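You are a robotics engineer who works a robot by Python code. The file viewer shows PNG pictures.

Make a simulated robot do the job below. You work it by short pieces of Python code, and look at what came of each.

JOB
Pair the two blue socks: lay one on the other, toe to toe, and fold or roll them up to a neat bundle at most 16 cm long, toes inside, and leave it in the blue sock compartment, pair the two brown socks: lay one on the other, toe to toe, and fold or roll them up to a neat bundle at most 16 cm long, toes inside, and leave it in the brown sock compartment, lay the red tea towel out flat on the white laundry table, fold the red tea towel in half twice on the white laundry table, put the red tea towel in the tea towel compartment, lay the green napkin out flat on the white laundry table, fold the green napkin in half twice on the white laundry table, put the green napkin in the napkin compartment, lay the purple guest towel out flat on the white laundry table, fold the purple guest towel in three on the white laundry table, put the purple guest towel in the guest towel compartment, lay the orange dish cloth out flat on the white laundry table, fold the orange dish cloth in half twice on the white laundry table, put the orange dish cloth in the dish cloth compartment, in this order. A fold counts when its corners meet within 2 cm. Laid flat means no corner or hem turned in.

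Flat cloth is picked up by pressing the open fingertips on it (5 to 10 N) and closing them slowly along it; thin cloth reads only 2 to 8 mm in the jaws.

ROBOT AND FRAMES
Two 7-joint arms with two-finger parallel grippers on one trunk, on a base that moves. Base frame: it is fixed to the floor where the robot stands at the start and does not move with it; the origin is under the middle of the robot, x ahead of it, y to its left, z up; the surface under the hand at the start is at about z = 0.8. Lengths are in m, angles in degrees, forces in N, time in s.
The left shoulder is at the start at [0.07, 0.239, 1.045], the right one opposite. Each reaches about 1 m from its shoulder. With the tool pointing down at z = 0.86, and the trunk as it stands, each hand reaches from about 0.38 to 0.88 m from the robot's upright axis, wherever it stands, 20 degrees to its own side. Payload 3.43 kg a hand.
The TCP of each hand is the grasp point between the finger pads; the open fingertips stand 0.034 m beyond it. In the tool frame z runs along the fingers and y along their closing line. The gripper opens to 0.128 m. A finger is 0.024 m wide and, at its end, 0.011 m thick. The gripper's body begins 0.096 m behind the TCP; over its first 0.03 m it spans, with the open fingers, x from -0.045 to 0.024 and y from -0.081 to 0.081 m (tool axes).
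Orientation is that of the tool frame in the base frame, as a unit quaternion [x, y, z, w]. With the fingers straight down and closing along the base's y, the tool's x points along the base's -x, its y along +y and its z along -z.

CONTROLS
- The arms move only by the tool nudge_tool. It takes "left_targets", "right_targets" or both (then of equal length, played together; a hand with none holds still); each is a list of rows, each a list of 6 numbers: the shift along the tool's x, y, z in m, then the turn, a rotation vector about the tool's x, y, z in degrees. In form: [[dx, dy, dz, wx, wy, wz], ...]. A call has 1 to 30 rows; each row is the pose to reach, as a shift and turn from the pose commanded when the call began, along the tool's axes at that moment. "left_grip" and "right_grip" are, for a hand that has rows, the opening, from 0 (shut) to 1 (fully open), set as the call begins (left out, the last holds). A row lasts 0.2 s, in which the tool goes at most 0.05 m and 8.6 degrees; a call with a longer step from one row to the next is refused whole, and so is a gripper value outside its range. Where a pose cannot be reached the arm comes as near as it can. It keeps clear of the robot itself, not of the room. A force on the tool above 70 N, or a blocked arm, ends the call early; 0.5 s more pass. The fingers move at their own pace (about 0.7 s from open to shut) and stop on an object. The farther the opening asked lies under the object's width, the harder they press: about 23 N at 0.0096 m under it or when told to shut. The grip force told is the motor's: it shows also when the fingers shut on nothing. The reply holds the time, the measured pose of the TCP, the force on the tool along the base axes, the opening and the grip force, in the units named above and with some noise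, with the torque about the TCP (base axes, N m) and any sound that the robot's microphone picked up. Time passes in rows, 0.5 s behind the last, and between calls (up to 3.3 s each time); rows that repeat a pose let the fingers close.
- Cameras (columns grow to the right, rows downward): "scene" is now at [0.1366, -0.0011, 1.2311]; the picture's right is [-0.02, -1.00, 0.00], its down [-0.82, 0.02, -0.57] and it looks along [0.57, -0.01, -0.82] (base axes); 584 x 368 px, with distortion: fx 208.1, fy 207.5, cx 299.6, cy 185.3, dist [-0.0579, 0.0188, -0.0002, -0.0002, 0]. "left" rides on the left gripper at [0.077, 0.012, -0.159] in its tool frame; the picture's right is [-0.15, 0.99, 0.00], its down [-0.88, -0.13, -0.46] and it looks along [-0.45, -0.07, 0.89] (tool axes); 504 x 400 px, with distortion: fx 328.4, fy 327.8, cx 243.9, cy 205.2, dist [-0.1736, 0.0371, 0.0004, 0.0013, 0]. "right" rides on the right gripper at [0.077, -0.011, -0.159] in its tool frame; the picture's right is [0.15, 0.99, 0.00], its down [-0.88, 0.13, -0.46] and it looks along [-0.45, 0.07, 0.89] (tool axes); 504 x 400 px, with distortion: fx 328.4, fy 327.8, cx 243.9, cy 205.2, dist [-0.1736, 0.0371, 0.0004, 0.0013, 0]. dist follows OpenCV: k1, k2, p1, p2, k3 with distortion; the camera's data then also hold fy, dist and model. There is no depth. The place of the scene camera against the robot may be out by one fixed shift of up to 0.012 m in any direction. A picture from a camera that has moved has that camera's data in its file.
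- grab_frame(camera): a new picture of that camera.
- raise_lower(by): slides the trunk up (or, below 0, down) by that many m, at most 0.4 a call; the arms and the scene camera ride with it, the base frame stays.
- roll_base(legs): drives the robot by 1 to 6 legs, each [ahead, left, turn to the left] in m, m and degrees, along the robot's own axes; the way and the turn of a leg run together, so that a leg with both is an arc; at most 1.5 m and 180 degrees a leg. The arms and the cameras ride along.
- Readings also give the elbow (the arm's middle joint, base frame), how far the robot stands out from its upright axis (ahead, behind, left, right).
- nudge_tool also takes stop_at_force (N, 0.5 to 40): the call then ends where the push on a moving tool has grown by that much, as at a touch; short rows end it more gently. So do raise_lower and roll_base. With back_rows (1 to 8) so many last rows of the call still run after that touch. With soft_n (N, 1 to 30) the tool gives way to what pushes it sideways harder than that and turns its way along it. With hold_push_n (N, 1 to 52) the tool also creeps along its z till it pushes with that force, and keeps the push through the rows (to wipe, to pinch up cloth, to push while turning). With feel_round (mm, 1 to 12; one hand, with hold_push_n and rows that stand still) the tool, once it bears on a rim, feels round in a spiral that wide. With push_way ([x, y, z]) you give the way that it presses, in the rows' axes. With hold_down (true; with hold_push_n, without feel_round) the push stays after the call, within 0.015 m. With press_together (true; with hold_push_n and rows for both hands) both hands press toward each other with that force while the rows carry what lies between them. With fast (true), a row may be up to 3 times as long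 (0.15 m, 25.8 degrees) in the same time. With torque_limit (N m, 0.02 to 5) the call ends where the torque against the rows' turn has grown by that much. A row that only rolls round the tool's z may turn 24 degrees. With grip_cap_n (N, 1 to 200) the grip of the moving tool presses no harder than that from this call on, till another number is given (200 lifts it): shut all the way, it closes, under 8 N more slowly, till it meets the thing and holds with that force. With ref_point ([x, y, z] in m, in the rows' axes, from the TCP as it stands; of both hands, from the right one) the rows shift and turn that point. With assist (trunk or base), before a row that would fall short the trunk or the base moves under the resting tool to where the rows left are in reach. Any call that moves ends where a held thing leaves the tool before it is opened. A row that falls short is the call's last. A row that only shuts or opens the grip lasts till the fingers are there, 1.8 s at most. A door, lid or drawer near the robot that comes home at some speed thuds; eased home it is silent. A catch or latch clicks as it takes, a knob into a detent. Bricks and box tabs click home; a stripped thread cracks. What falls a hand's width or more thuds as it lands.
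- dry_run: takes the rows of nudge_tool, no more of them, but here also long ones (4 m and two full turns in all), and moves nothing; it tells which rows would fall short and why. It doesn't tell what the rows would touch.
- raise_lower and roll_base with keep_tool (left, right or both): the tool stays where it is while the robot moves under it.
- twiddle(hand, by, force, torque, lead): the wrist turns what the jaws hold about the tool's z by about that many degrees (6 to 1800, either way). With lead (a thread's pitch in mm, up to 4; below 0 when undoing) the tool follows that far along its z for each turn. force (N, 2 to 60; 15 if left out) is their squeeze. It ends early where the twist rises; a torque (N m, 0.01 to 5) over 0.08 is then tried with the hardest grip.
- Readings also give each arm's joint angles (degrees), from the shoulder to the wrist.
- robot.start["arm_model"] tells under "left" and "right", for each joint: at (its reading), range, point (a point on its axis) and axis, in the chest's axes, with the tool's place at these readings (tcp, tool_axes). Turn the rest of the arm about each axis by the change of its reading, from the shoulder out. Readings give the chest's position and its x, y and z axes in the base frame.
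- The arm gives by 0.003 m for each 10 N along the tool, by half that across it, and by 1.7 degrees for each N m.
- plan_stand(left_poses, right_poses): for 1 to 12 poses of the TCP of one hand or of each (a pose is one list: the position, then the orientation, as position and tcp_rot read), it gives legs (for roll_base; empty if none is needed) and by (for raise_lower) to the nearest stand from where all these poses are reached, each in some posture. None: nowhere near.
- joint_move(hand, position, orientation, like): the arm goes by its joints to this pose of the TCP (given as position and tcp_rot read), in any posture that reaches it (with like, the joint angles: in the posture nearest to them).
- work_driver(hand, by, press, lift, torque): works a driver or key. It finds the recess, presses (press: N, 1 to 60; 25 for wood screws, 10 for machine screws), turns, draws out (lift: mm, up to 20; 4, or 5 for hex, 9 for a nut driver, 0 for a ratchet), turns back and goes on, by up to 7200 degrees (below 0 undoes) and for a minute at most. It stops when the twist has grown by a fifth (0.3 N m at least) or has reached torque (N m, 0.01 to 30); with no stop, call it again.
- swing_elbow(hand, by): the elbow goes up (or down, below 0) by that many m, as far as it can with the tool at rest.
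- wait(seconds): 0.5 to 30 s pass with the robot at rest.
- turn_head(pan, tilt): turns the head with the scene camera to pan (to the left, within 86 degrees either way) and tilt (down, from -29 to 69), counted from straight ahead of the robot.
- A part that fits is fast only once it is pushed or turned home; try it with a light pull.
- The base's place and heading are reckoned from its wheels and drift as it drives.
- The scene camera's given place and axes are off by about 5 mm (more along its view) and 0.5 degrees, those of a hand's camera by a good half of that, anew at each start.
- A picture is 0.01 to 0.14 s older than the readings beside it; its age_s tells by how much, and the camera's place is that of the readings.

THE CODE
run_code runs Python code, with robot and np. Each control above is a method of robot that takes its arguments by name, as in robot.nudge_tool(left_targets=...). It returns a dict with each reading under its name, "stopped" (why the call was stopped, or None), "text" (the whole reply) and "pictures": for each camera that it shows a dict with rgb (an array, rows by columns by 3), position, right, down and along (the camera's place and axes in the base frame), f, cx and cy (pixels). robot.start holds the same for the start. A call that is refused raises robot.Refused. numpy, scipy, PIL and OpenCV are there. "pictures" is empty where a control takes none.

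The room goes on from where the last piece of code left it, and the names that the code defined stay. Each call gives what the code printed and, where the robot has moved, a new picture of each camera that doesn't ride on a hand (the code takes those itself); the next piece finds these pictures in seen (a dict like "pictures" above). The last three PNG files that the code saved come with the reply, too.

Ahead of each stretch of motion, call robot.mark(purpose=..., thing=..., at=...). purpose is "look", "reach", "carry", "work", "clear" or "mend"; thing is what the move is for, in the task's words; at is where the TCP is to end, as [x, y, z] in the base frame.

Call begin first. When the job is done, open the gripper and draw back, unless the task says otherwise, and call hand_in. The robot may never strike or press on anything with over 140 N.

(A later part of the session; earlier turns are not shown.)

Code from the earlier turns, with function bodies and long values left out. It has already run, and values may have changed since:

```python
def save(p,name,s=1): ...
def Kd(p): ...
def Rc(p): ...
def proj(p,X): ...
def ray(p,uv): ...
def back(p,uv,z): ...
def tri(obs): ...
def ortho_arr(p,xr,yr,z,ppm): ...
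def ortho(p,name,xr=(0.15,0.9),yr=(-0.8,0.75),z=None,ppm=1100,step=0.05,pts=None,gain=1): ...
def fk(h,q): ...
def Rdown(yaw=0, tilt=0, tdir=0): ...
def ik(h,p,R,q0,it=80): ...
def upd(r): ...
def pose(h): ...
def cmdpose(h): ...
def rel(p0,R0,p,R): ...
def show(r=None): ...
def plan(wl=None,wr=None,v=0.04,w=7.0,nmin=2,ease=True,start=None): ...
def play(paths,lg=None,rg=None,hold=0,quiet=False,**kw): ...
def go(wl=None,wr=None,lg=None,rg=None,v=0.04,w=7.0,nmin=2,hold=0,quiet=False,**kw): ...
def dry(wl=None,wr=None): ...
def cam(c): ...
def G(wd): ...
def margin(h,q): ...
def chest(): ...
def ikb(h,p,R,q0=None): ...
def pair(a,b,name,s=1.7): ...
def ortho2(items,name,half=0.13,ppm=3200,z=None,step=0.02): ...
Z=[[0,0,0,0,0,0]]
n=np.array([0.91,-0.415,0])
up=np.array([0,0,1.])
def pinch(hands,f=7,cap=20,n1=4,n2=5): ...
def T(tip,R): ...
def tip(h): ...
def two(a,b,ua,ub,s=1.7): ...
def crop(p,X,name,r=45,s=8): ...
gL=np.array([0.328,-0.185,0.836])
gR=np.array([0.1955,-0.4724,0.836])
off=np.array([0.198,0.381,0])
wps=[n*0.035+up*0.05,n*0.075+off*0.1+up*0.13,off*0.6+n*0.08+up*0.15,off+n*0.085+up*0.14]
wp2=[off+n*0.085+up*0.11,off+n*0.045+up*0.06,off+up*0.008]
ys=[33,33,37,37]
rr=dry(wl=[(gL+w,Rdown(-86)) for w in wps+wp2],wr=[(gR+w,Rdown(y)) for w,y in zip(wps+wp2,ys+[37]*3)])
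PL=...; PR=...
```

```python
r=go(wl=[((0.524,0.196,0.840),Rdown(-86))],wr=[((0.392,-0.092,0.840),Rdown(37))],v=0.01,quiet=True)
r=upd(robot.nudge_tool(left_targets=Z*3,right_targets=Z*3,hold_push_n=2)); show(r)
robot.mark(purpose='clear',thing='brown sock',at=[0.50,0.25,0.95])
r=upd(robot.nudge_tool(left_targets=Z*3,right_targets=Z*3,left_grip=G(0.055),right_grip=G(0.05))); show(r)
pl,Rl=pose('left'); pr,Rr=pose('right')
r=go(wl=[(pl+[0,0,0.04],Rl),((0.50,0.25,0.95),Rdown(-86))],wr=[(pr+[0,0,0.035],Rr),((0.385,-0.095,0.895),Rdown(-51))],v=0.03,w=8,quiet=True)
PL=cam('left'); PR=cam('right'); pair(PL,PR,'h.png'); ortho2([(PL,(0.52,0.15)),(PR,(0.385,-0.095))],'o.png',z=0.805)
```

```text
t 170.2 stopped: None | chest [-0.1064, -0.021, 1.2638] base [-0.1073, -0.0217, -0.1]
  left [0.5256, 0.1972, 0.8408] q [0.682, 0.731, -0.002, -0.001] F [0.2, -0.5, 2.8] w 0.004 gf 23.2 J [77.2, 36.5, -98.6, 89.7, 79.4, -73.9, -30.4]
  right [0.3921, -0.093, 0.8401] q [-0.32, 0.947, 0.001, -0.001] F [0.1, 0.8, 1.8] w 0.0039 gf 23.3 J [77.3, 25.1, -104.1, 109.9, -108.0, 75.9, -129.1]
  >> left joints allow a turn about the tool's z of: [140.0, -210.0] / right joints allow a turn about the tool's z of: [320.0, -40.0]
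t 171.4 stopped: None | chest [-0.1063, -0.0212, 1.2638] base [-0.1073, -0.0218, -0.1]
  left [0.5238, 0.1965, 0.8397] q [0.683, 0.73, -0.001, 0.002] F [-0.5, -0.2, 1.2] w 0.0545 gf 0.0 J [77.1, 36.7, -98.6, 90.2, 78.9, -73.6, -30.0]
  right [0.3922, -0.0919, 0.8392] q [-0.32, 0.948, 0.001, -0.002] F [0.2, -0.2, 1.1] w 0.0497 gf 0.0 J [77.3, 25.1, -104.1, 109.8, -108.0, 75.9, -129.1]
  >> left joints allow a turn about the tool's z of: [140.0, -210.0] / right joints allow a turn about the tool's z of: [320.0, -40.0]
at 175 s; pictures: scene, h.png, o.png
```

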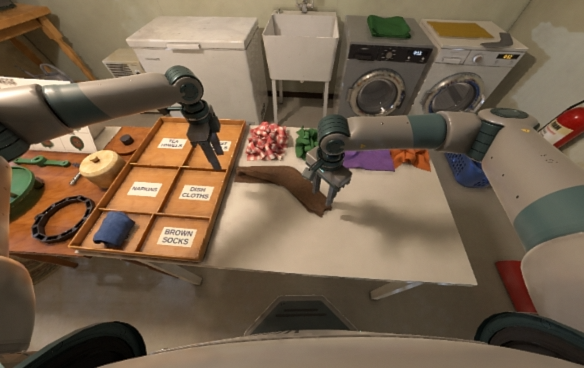

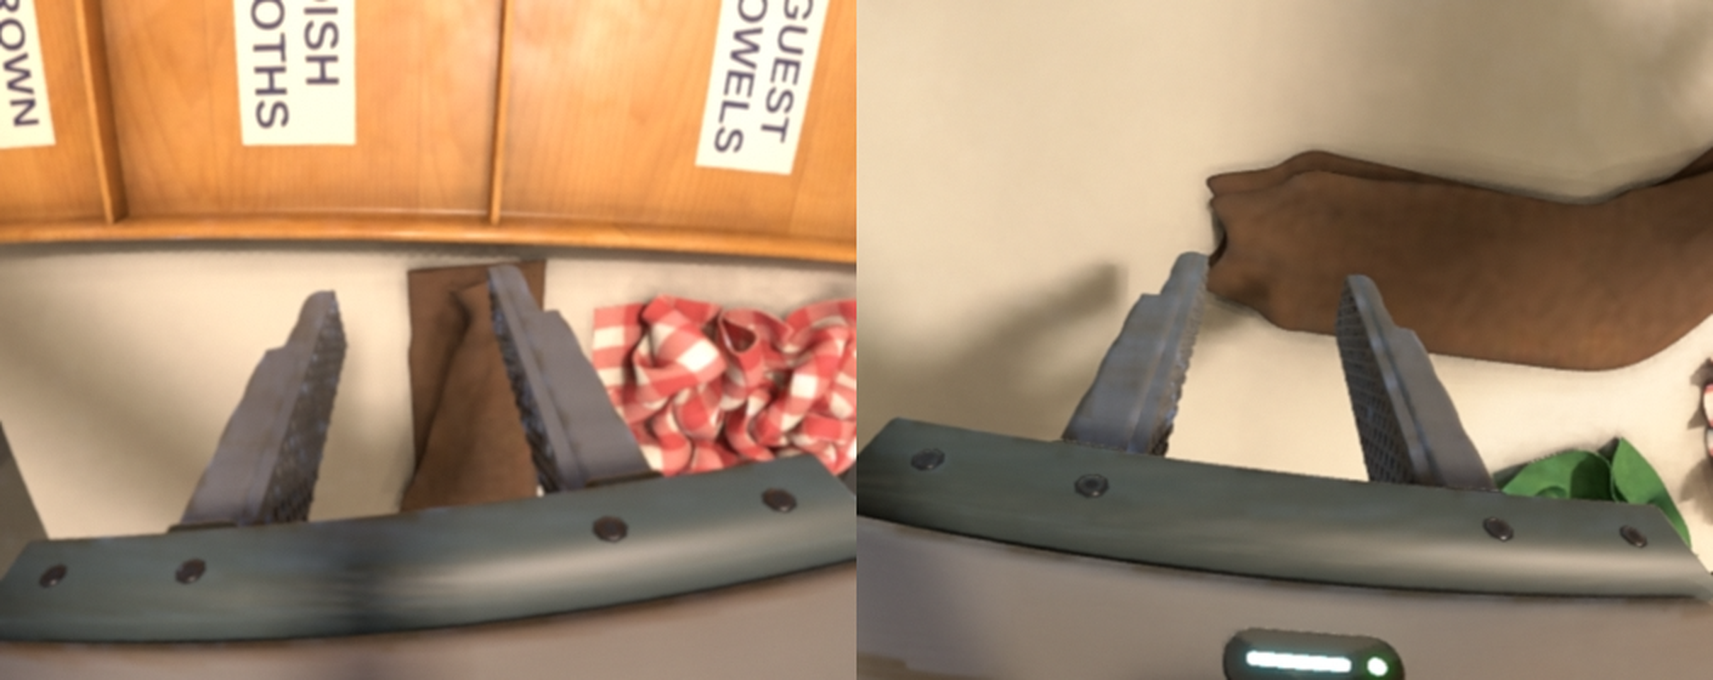

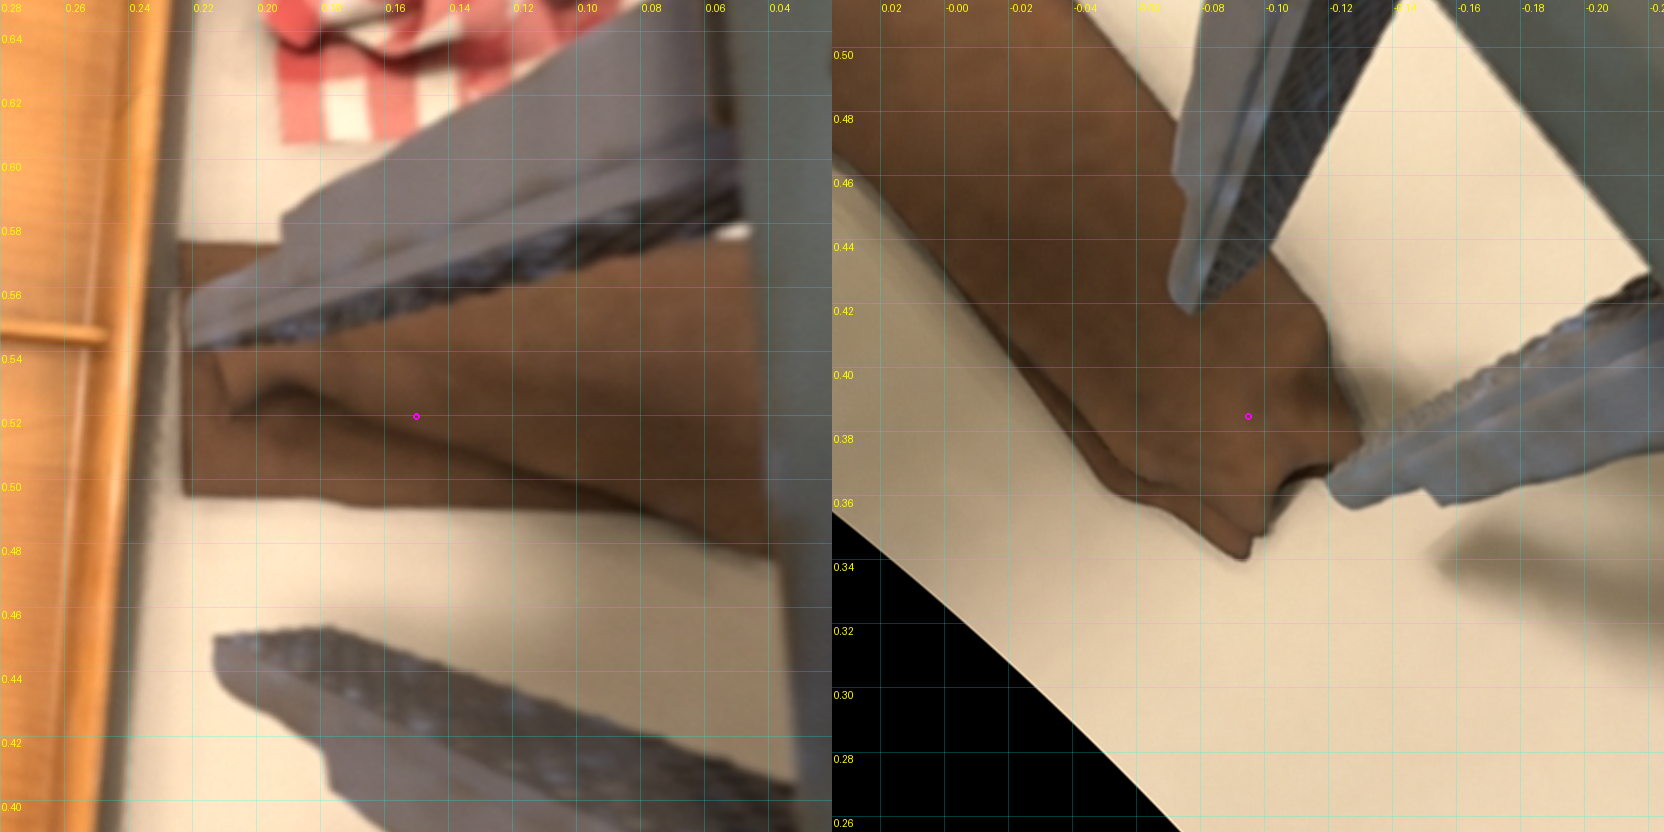

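```python
robot.mark(purpose='reach',thing='toes of the brown socks',at=[0.378,-0.096,0.838])
r=go(wr=[((0.378,-0.0965,0.842),Rdown(-51))],rg=G(0.056),v=0.02,quiet=True)
pinch(['right'])
PR=cam('right'); save(PR,'h.png',2); PL=cam('left'); ortho2([(PL,(0.50,0.13)),(PR,(0.44,-0.04))],'o.png',z=0.805)
```

```text
pressed [('right', [0.3786, -0.0961, 0.837], [-1.3, -2.0, 7.2])]
t 179.8 stopped: None | chest [-0.1075, -0.0205, 1.2651] base [-0.1073, -0.0217, -0.1]
  left [0.5003, 0.2512, 0.9513] q [0.68, 0.733, -0.004, -0.001] F [-0.2, 0.8, -0.2] w 0.0546 gf 0.0 J [85.6, 46.3, -95.5, 100.4, 85.6, -82.0, -30.9]
  right [0.3789, -0.0942, 0.8378] q [0.431, 0.902, 0.001, 0.002] F [0.8, 1.7, 5.8] w 0.0057 gf 22.2 J [70.4, 26.8, -96.3, 112.1, -112.6, 82.8, -41.5]
  >> right joints allow a turn about the tool's z of: [230.0, -140.0]
at 180 s; pictures: scene, h.png, o.png
```

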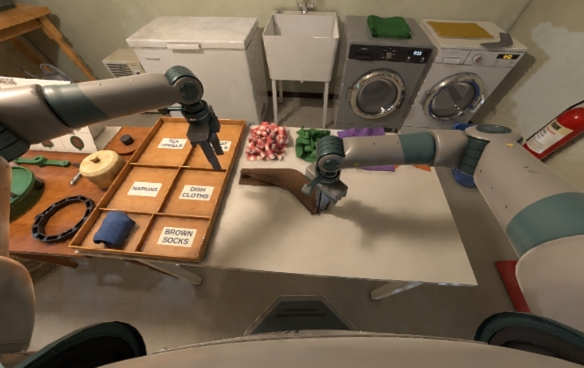

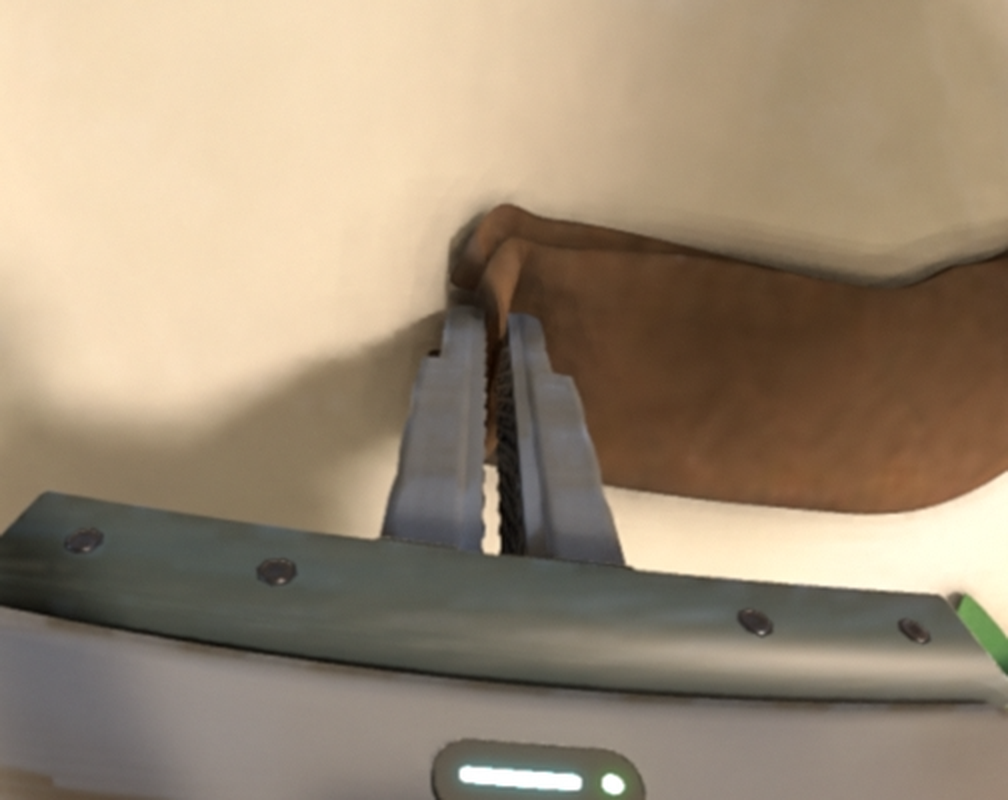

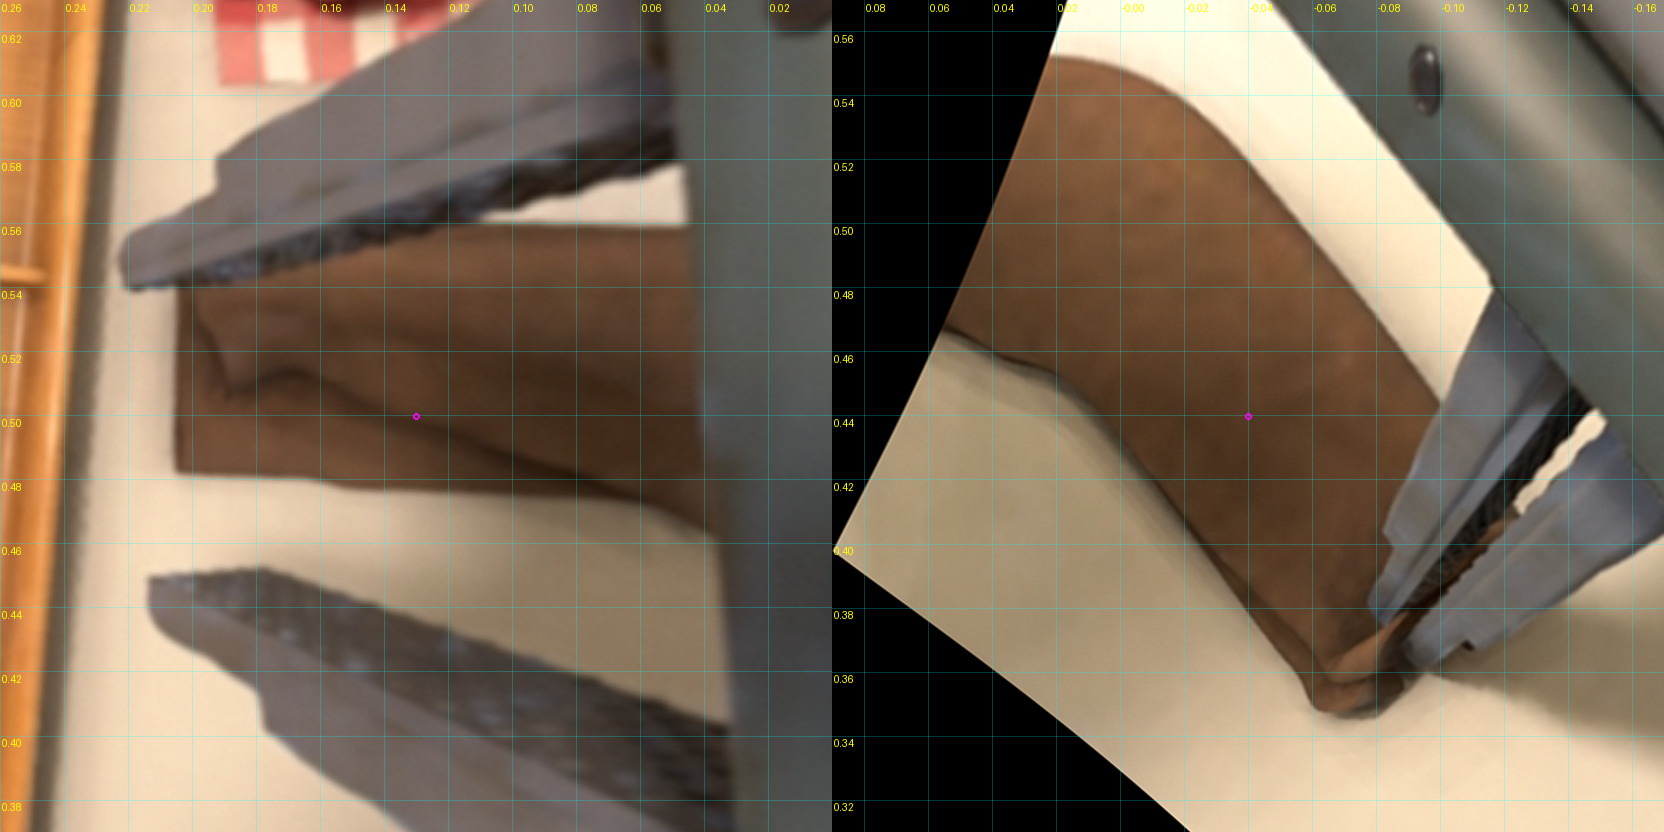

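```python
robot.mark(purpose='work',thing='fold the brown socks, toes in',at=[0.485,-0.008,0.853])
s=tip('right'); d=np.array([0.775,0.632,0]); az=219.2
W=[T(s+d*0.015+up*0.03,Rdown(-51)),T(s+d*0.052+up*0.058,Rdown(-51,10,az)),T(s+d*0.095+up*0.048,Rdown(-51,22,az)),T(s+d*0.122+up*0.022,Rdown(-51,30,az))]
WL=[((0.48,0.30,0.955),Rdown(-70)),((0.46,0.37,0.96),Rdown(-45)),((0.44,0.43,0.96),Rdown(-20)),((0.43,0.47,0.96),Rdown(0))]
rr=dry(wr=W,wl=WL)
r=go(wr=W,wl=WL,v=0.022,w=7)
PR0=cam('right')
pr,Rr=cmdpose('right')
pth=plan(wr=[T(s+d*0.148+up*0.018,Rdown(-51,12,az)),T(s+d*0.172+up*0.020,Rdown(-51,0,az)),T(s+d*0.165+up*0.055,Rdown(-51)),T(s+d*0.105+up*0.075,Rdown(-51))],v=0.016)
pth['right']=[(pr,Rr)]*1+pth['right']
r=play(pth,rg=G(0.026))
PR=cam('right'); pair(PR0,PR,'h.png'); ortho2([(PR,(0.47,-0.015))],'o.png',z=0.815)
```

```text
every row is in reach
t 184.1 stopped: None | chest [-0.1063, -0.0185, 1.2674] base [-0.1073, -0.0217, -0.1]
  left [0.4293, 0.4679, 0.9613] q [-0.001, 1.0, 0.002, 0.004] F [-0.7, 0.1, -0.4] w 0.0546 gf 0.1 J [83.1, 72.0, -91.7, 103.6, 85.3, -82.1, 32.4]
  right [0.4863, -0.0093, 0.8531] q [0.415, 0.872, -0.235, -0.111] F [0.1, -0.4, 0.6] w 0.0056 gf 21.4 J [74.4, -6.1, -97.4, 47.7, -89.6, 104.1, -73.6]
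  >> left joints allow a turn about the tool's z of: [200.0, -140.0] / right joints allow a turn about the tool's z of: [240.0, -90.0]
t 187.4 stopped: None | chest [-0.1072, -0.0195, 1.2666] base [-0.1073, -0.0217, -0.1]
  left [0.4293, 0.468, 0.9613] q [-0.001, 1.0, 0.002, 0.004] F [0.3, -0.6, -0.2] w 0.0546 gf 0.1 J [83.0, 72.0, -91.7, 103.5, 85.3, -82.0, 32.2]
  right [0.4599, -0.0275, 0.913] q [0.432, 0.902, -0.002, 0.0] F [-0.2, -0.2, -0.9] w 0.0262 gf 0.2 J [79.0, 16.5, -92.9, 96.4, -101.2, 85.3, -48.5]
  >> right joints allow a turn about the tool's z of: [230.0, -120.0]
at 187 s; pictures: scene, h.png, o.png
```

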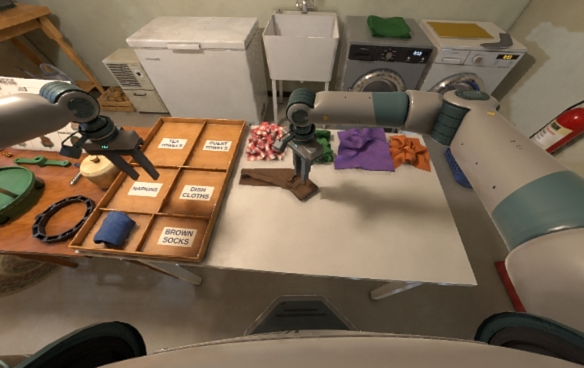

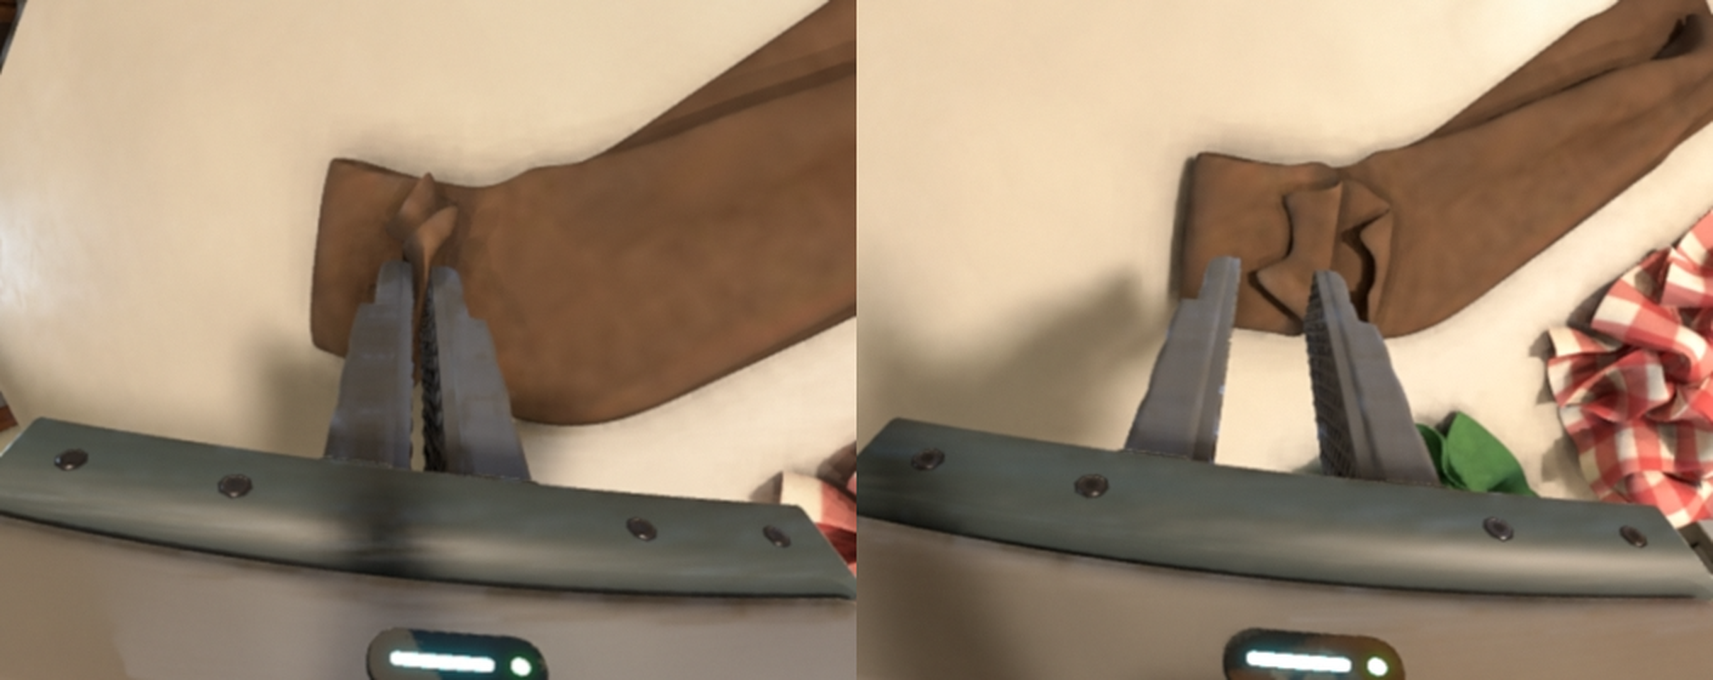

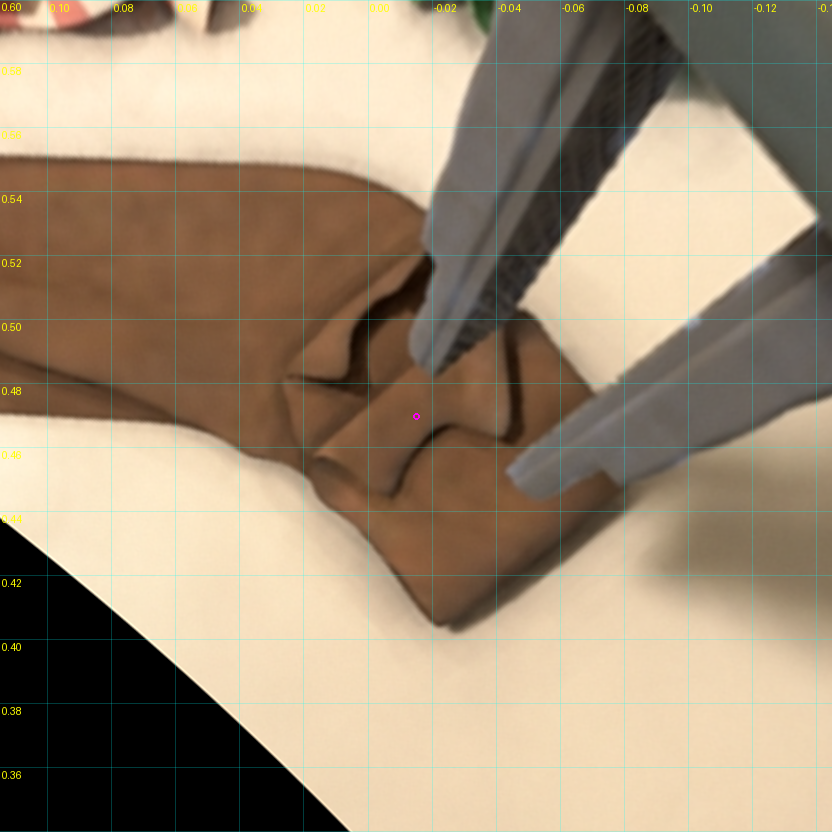

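```python
robot.mark(purpose='work',thing='smooth the brown toes together',at=[0.50,0.0,0.852])
R_=Rdown(-51); s=np.array([0.437,-0.046,0.0])
r=go(wr=[T(s+up*0.84,R_),T(s+d*0.002+up*0.818,R_),T(s+d*0.035+up*0.816,R_),T(s+d*0.078+up*0.818,R_),T(s+d*0.078+up*0.85,R_),T(s+d*0.02+up*0.868,R_)],v=0.016,rg=0)
PR=cam('right'); save(PR,'h.png',2); ortho2([(PR,(0.47,-0.015))],'o.png',z=0.815)
```

```text
t 191.3 stopped: None | chest [-0.1071, -0.0194, 1.2666] base [-0.1073, -0.0217, -0.1]
  left [0.4294, 0.4682, 0.9612] q [-0.001, 1.0, 0.002, 0.003] F [-0.9, 0.2, -0.6] w 0.0546 gf 0.1 J [83.0, 72.0, -91.7, 103.5, 85.3, -82.0, 32.2]
  right [0.4526, -0.0328, 0.902] q [0.431, 0.902, 0.0, -0.003] F [0.0, 0.9, -0.2] w 0.0 gf 14.4 J [77.9, 17.5, -93.2, 97.9, -102.4, 84.6, -47.8]
  >> right joints allow a turn about the tool's z of: [230.0, -120.0]
at 191 s; pictures: scene, h.png, o.png
```

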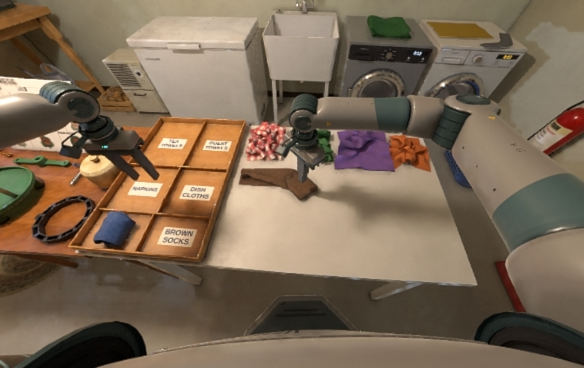

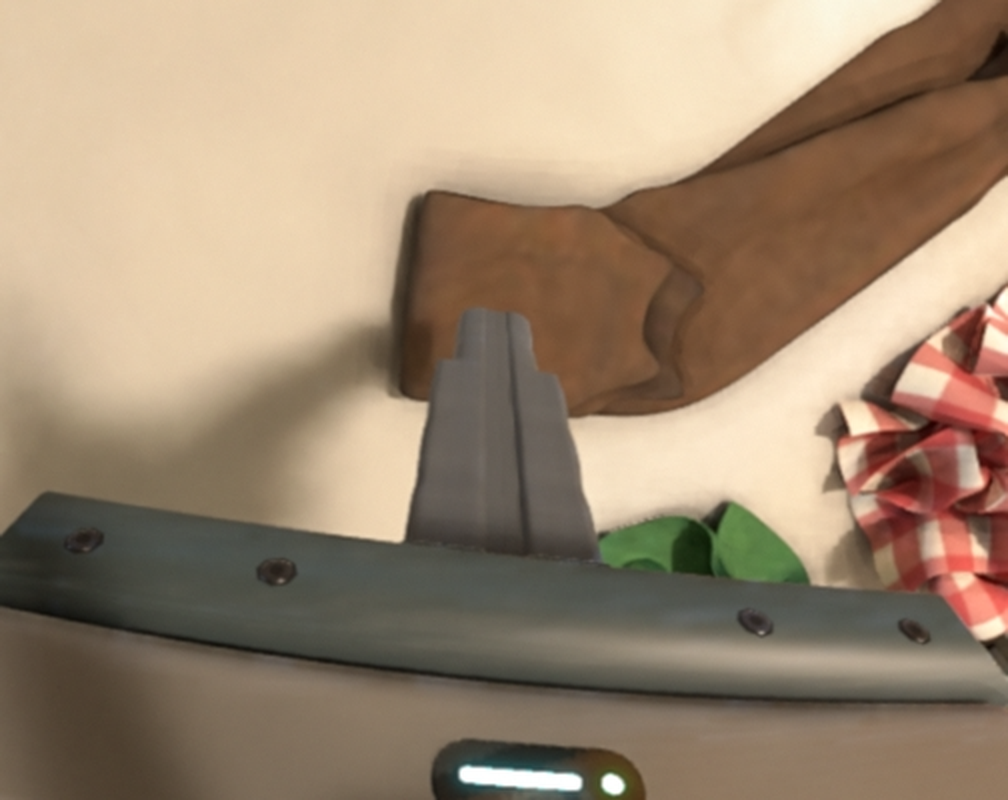

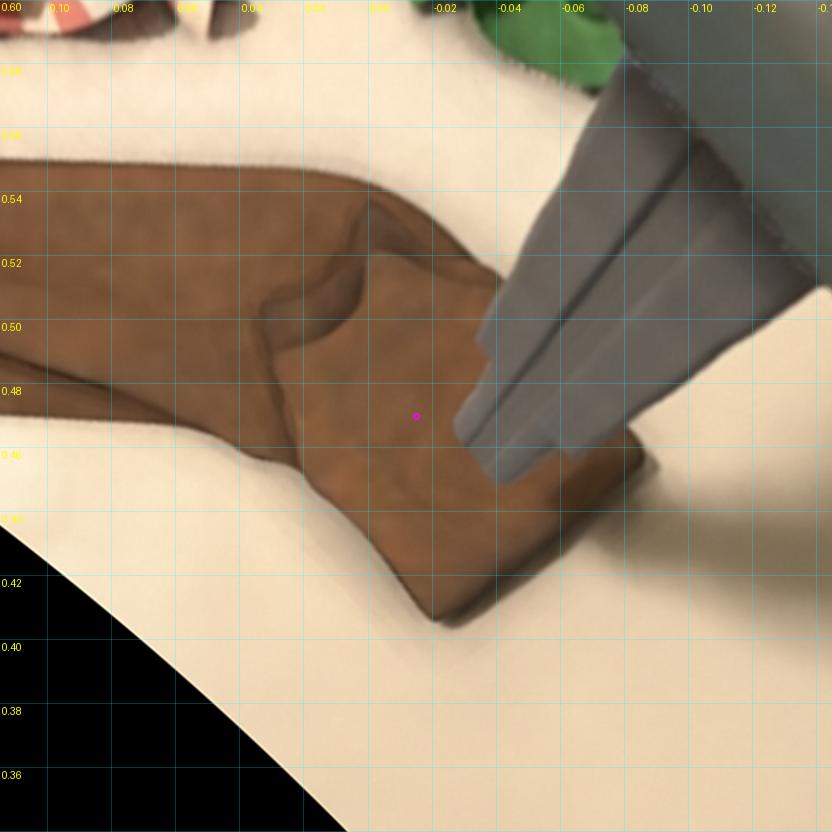

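```python
robot.mark(purpose='reach',thing='folded end of the brown socks',at=[0.441,-0.046,0.843])
R_=Rdown(-52)
r=go(wr=[T((0.4405,-0.0465,0.845),R_),T((0.4405,-0.0465,0.812),R_)],rg=G(0.042),v=0.02,nmin=4,quiet=True)
pinch(['right'])
PR=cam('right'); save(PR,'h.png',2); P=cam('scene'); ortho(P,'s.png',xr=(0.3,0.65),yr=(-0.2,0.3),ppm=2200,z=0.805)
```

```text
pressed [('right', [0.4399, -0.0463, 0.8416], [-0.6, -0.2, 5.6])]
t 196.6 stopped: None | chest [-0.106, -0.0198, 1.2674] base [-0.1073, -0.0217, -0.1]
  left [0.4291, 0.4679, 0.9614] q [-0.001, 1.0, 0.002, 0.004] F [1.6, -0.4, 0.0] w 0.0546 gf 0.1 J [83.0, 71.9, -91.7, 103.4, 85.3, -82.0, 32.2]
  right [0.4411, -0.0464, 0.8416] q [0.439, 0.899, 0.002, 0.0] F [-0.2, 1.1, 7.0] w 0.0055 gf 22.6 J [73.0, 18.8, -96.1, 97.6, -108.0, 80.7, -46.9]
  >> right joints allow a turn about the tool's z of: [240.0, -120.0]
at 197 s; pictures: scene, h.png, s.png
```

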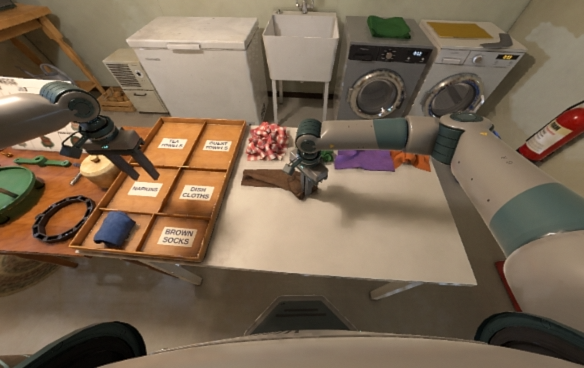

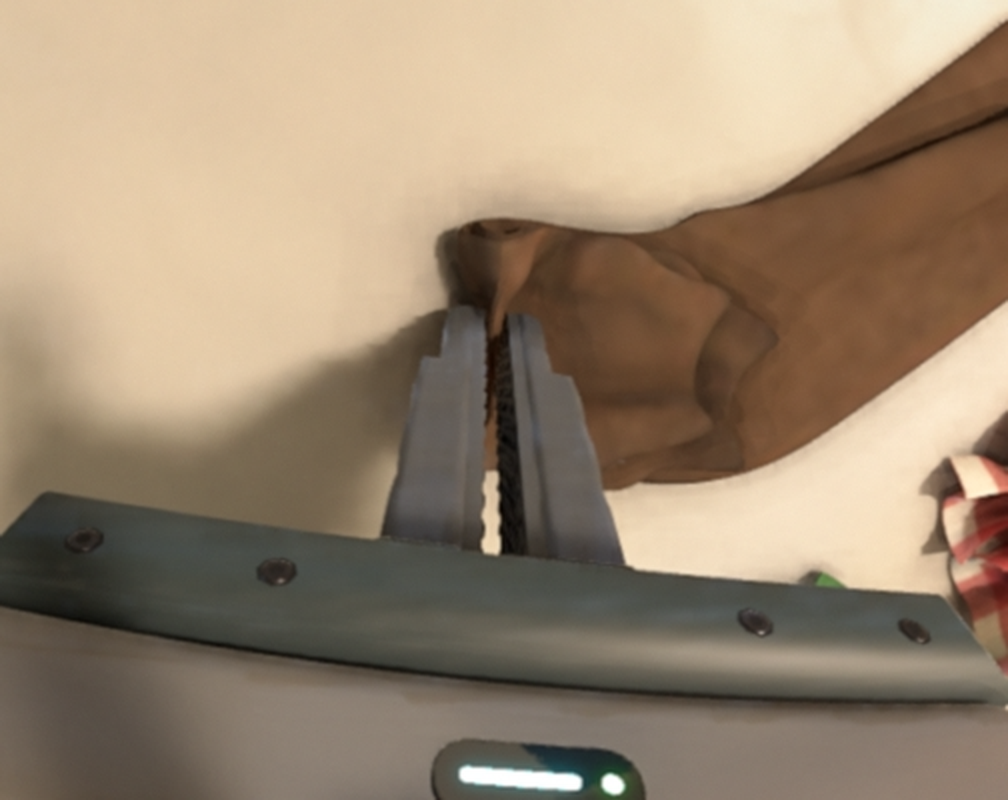

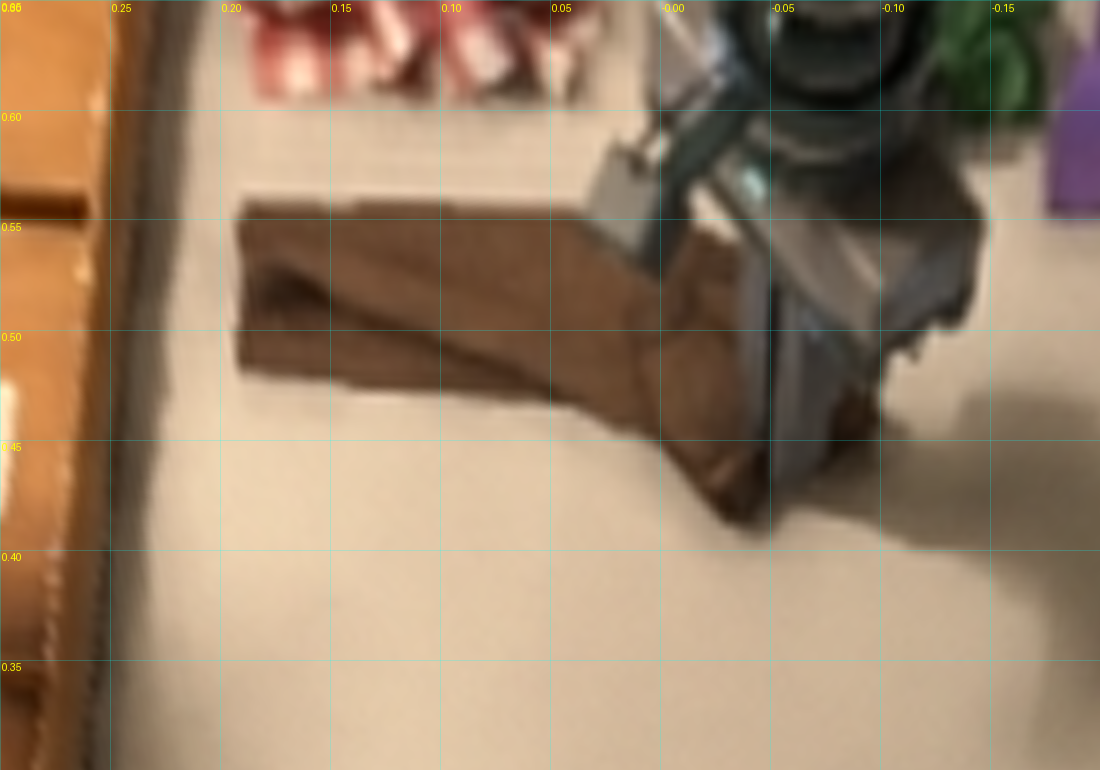

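```python
robot.mark(purpose='work',thing='roll the brown socks up, toes inside',at=[0.511,0.098,0.856])
for tl in (34,28,22,16):
    W=[T((0.449,-0.038,0.84),Rdown(-48,4,225)),T((0.478,-0.005,0.872),Rdown(-32,tl*0.4,240)),T((0.500,0.04,0.864),Rdown(-14,tl*0.75,258)),T((0.510,0.072,0.836),Rdown(-4,tl,266)),T((0.511,0.084,0.823),Rdown(-4,tl,266))]
    rr=dry(wr=W+[T((0.511,0.104,0.86),Rdown(-4,tl,266))])
    if 'short' not in rr['text']: break
print(tl)
if 'short' not in rr['text']:
    r=go(wr=W,v=0.018,w=6)
    PR=cam('right'); save(PR,'h.png',2)
```

```text
right hand would fall short: row 4, 5, 6 (row 4: joint 2 at its end (1 is at the shoulder); short by 0.017 m and 4.0 degrees; no clear posture reaches the last pose from here; it does with the base 0.071 m ahead and 0.071 to the left; it does with the tool turned by [30.0, -2.0, 0.0] degrees about the base axes; with assist the robot looks for a place from which the rows are in reach)
right hand would fall short: row 5, 6 (row 5: joint 2 at its end (1 is at the shoulder); short by 0.012 m and 0.0 degrees; no clear posture reaches the last pose from here; it does with the base 0.1 m ahead and 0.0 to the left; it does with the tool turned by [10.0, -10.0, 5.0] degrees about the base axes; with assist the robot looks for a place from which the rows are in reach)
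every row is in reach
22
t 199.9 stopped: None | chest [-0.1064, -0.0187, 1.2672] base [-0.1073, -0.0217, -0.1]
  left [0.4293, 0.4679, 0.9614] q [-0.001, 1.0, 0.002, 0.004] F [-0.5, 0.5, 0.0] w 0.0546 gf 0.1 J [83.1, 71.9, -91.7, 103.7, 85.2, -82.1, 32.4]
  right [0.5114, 0.0979, 0.8532] q [0.033, 0.981, -0.192, -0.006] F [-1.4, -0.2, 0.7] w 0.0054 gf 22.3 J [76.7, -19.4, -104.7, 42.3, -99.6, 94.3, -111.9]
  >> right joints allow a turn about the tool's z of: [290.0, -60.0]
at 200 s; pictures: scene, h.png
```

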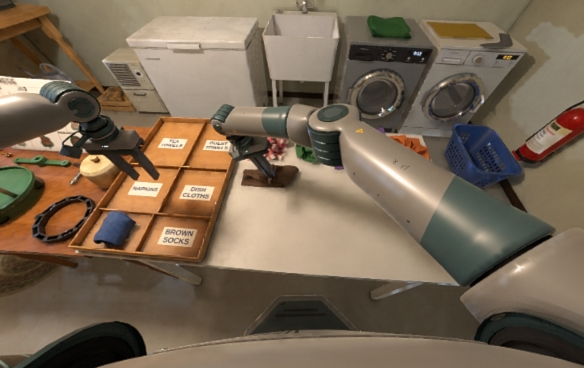

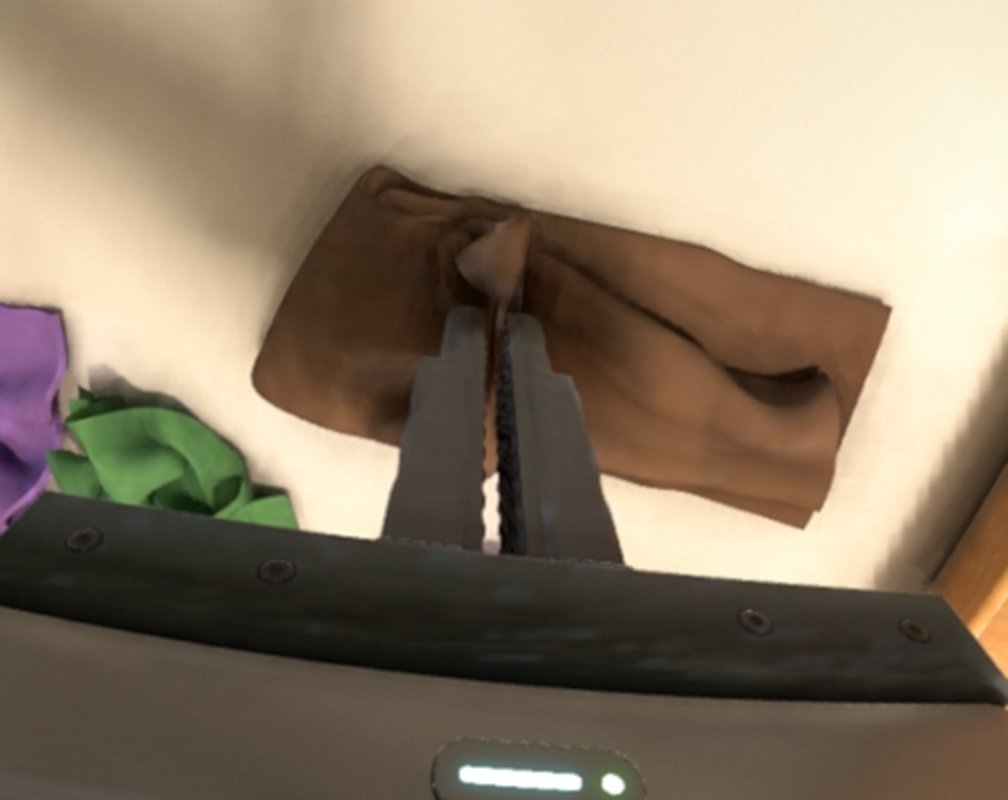

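```python
robot.mark(purpose='clear',thing='brown socks',at=[0.46,-0.25,0.97])
pr,Rr=pose('right')
pth=plan(wr=[(pr-Rr[:,2]*0.035,Rr),((0.50,0.07,0.935),Rdown(-4,5,266))],v=0.025)
pth['right']=[(pr+[0,0,0.003],Rr)]*2+pth['right']
r=play(pth,rg=G(0.035),quiet=True)
PR=cam('right')
robot.mark(purpose='reach',thing='heel end of the brown roll',at=[0.505,0.025,0.85])
r=go(wr=[((0.47,-0.12,0.96),Rdown(0)),((0.45,-0.27,0.97),Rdown(0))],wl=[((0.47,0.26,0.96),Rdown(-10)),((0.505,0.03,0.91),Rdown(-20))],lg=G(0.048),v=0.042)
PL=cam('left'); pair(PL,PR,'h.png'); ortho2([(PL,(0.505,0.06)),(PR,(0.505,0.06))],'o.png',z=0.815)
```

```text
t 205.8 stopped: None | chest [-0.1057, -0.0237, 1.2623] base [-0.1073, -0.0217, -0.1]
  left [0.5044, 0.03, 0.9091] q [0.174, 0.985, 0.002, -0.002] F [-1.7, -0.4, -0.3] w 0.0478 gf 0.0 J [81.8, 20.5, -95.5, 91.5, 81.9, -82.2, 52.0]
  right [0.448, -0.2692, 0.9698] q [0.002, 1.0, 0.003, 0.003] F [0.2, 1.0, 0.1] w 0.0353 gf 0.1 J [85.4, 47.7, -92.3, 112.0, -95.4, 85.6, -115.4]
  >> left joints allow a turn about the tool's z of: [220.0, -120.0] / right joints allow a turn about the tool's z of: [290.0, -50.0]
at 206 s; pictures: scene, h.png, o.png
```

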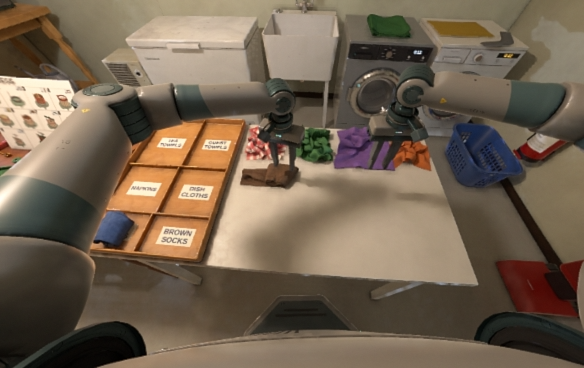

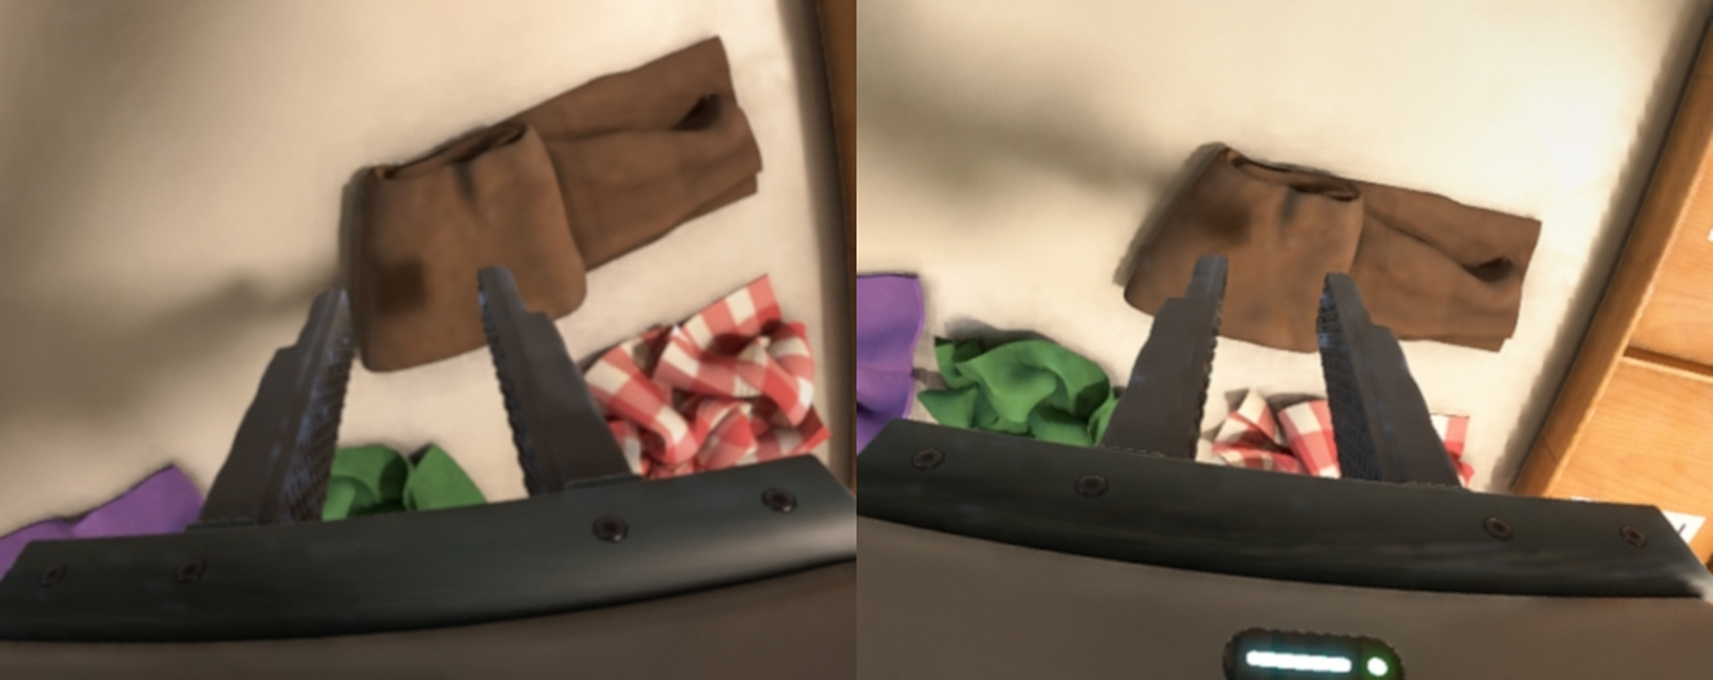

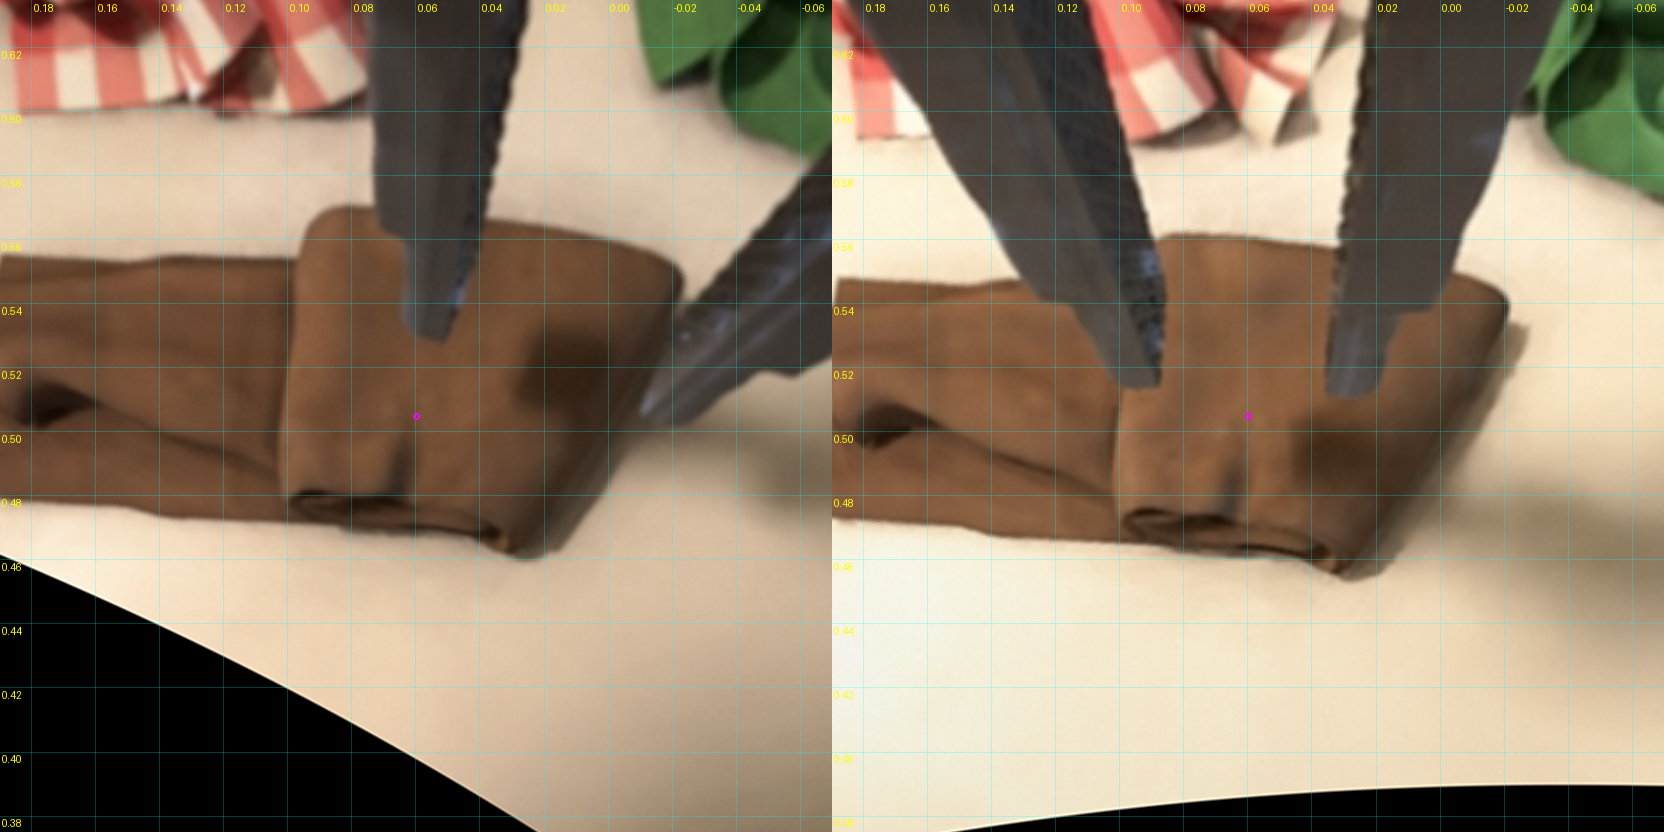

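```python
R_=Rdown(-24)
r=go(wl=[T((0.512,0.020,0.85),R_),T((0.512,0.020,0.814),R_)],v=0.02,quiet=True)
pinch(['left'],f=7)
PL=cam('left'); save(PL,'h.png',2); ortho2([(PL,(0.505,0.08))],'o.png',z=0.812)
```

```text
pressed [('left', [0.5116, 0.0191, 0.8468], [-0.8, 0.1, 7.0])]
t 211.0 stopped: None | chest [-0.1078, -0.0235, 1.2655] base [-0.1073, -0.0217, -0.1]
  left [0.5134, 0.0199, 0.8453] q [0.208, 0.978, -0.001, 0.003] F [0.2, -0.2, 7.7] w 0.0085 gf 17.3 J [76.7, 18.0, -97.7, 85.5, 77.5, -77.0, 46.0]
  right [0.4476, -0.2694, 0.9699] q [0.002, 1.0, 0.003, 0.003] F [-0.3, -0.1, 0.9] w 0.0353 gf 0.1 J [85.1, 47.6, -92.4, 111.9, -95.6, 85.4, -115.5]
  >> left joints allow a turn about the tool's z of: [210.0, -130.0]
at 211 s; pictures: scene, h.png, o.png
```

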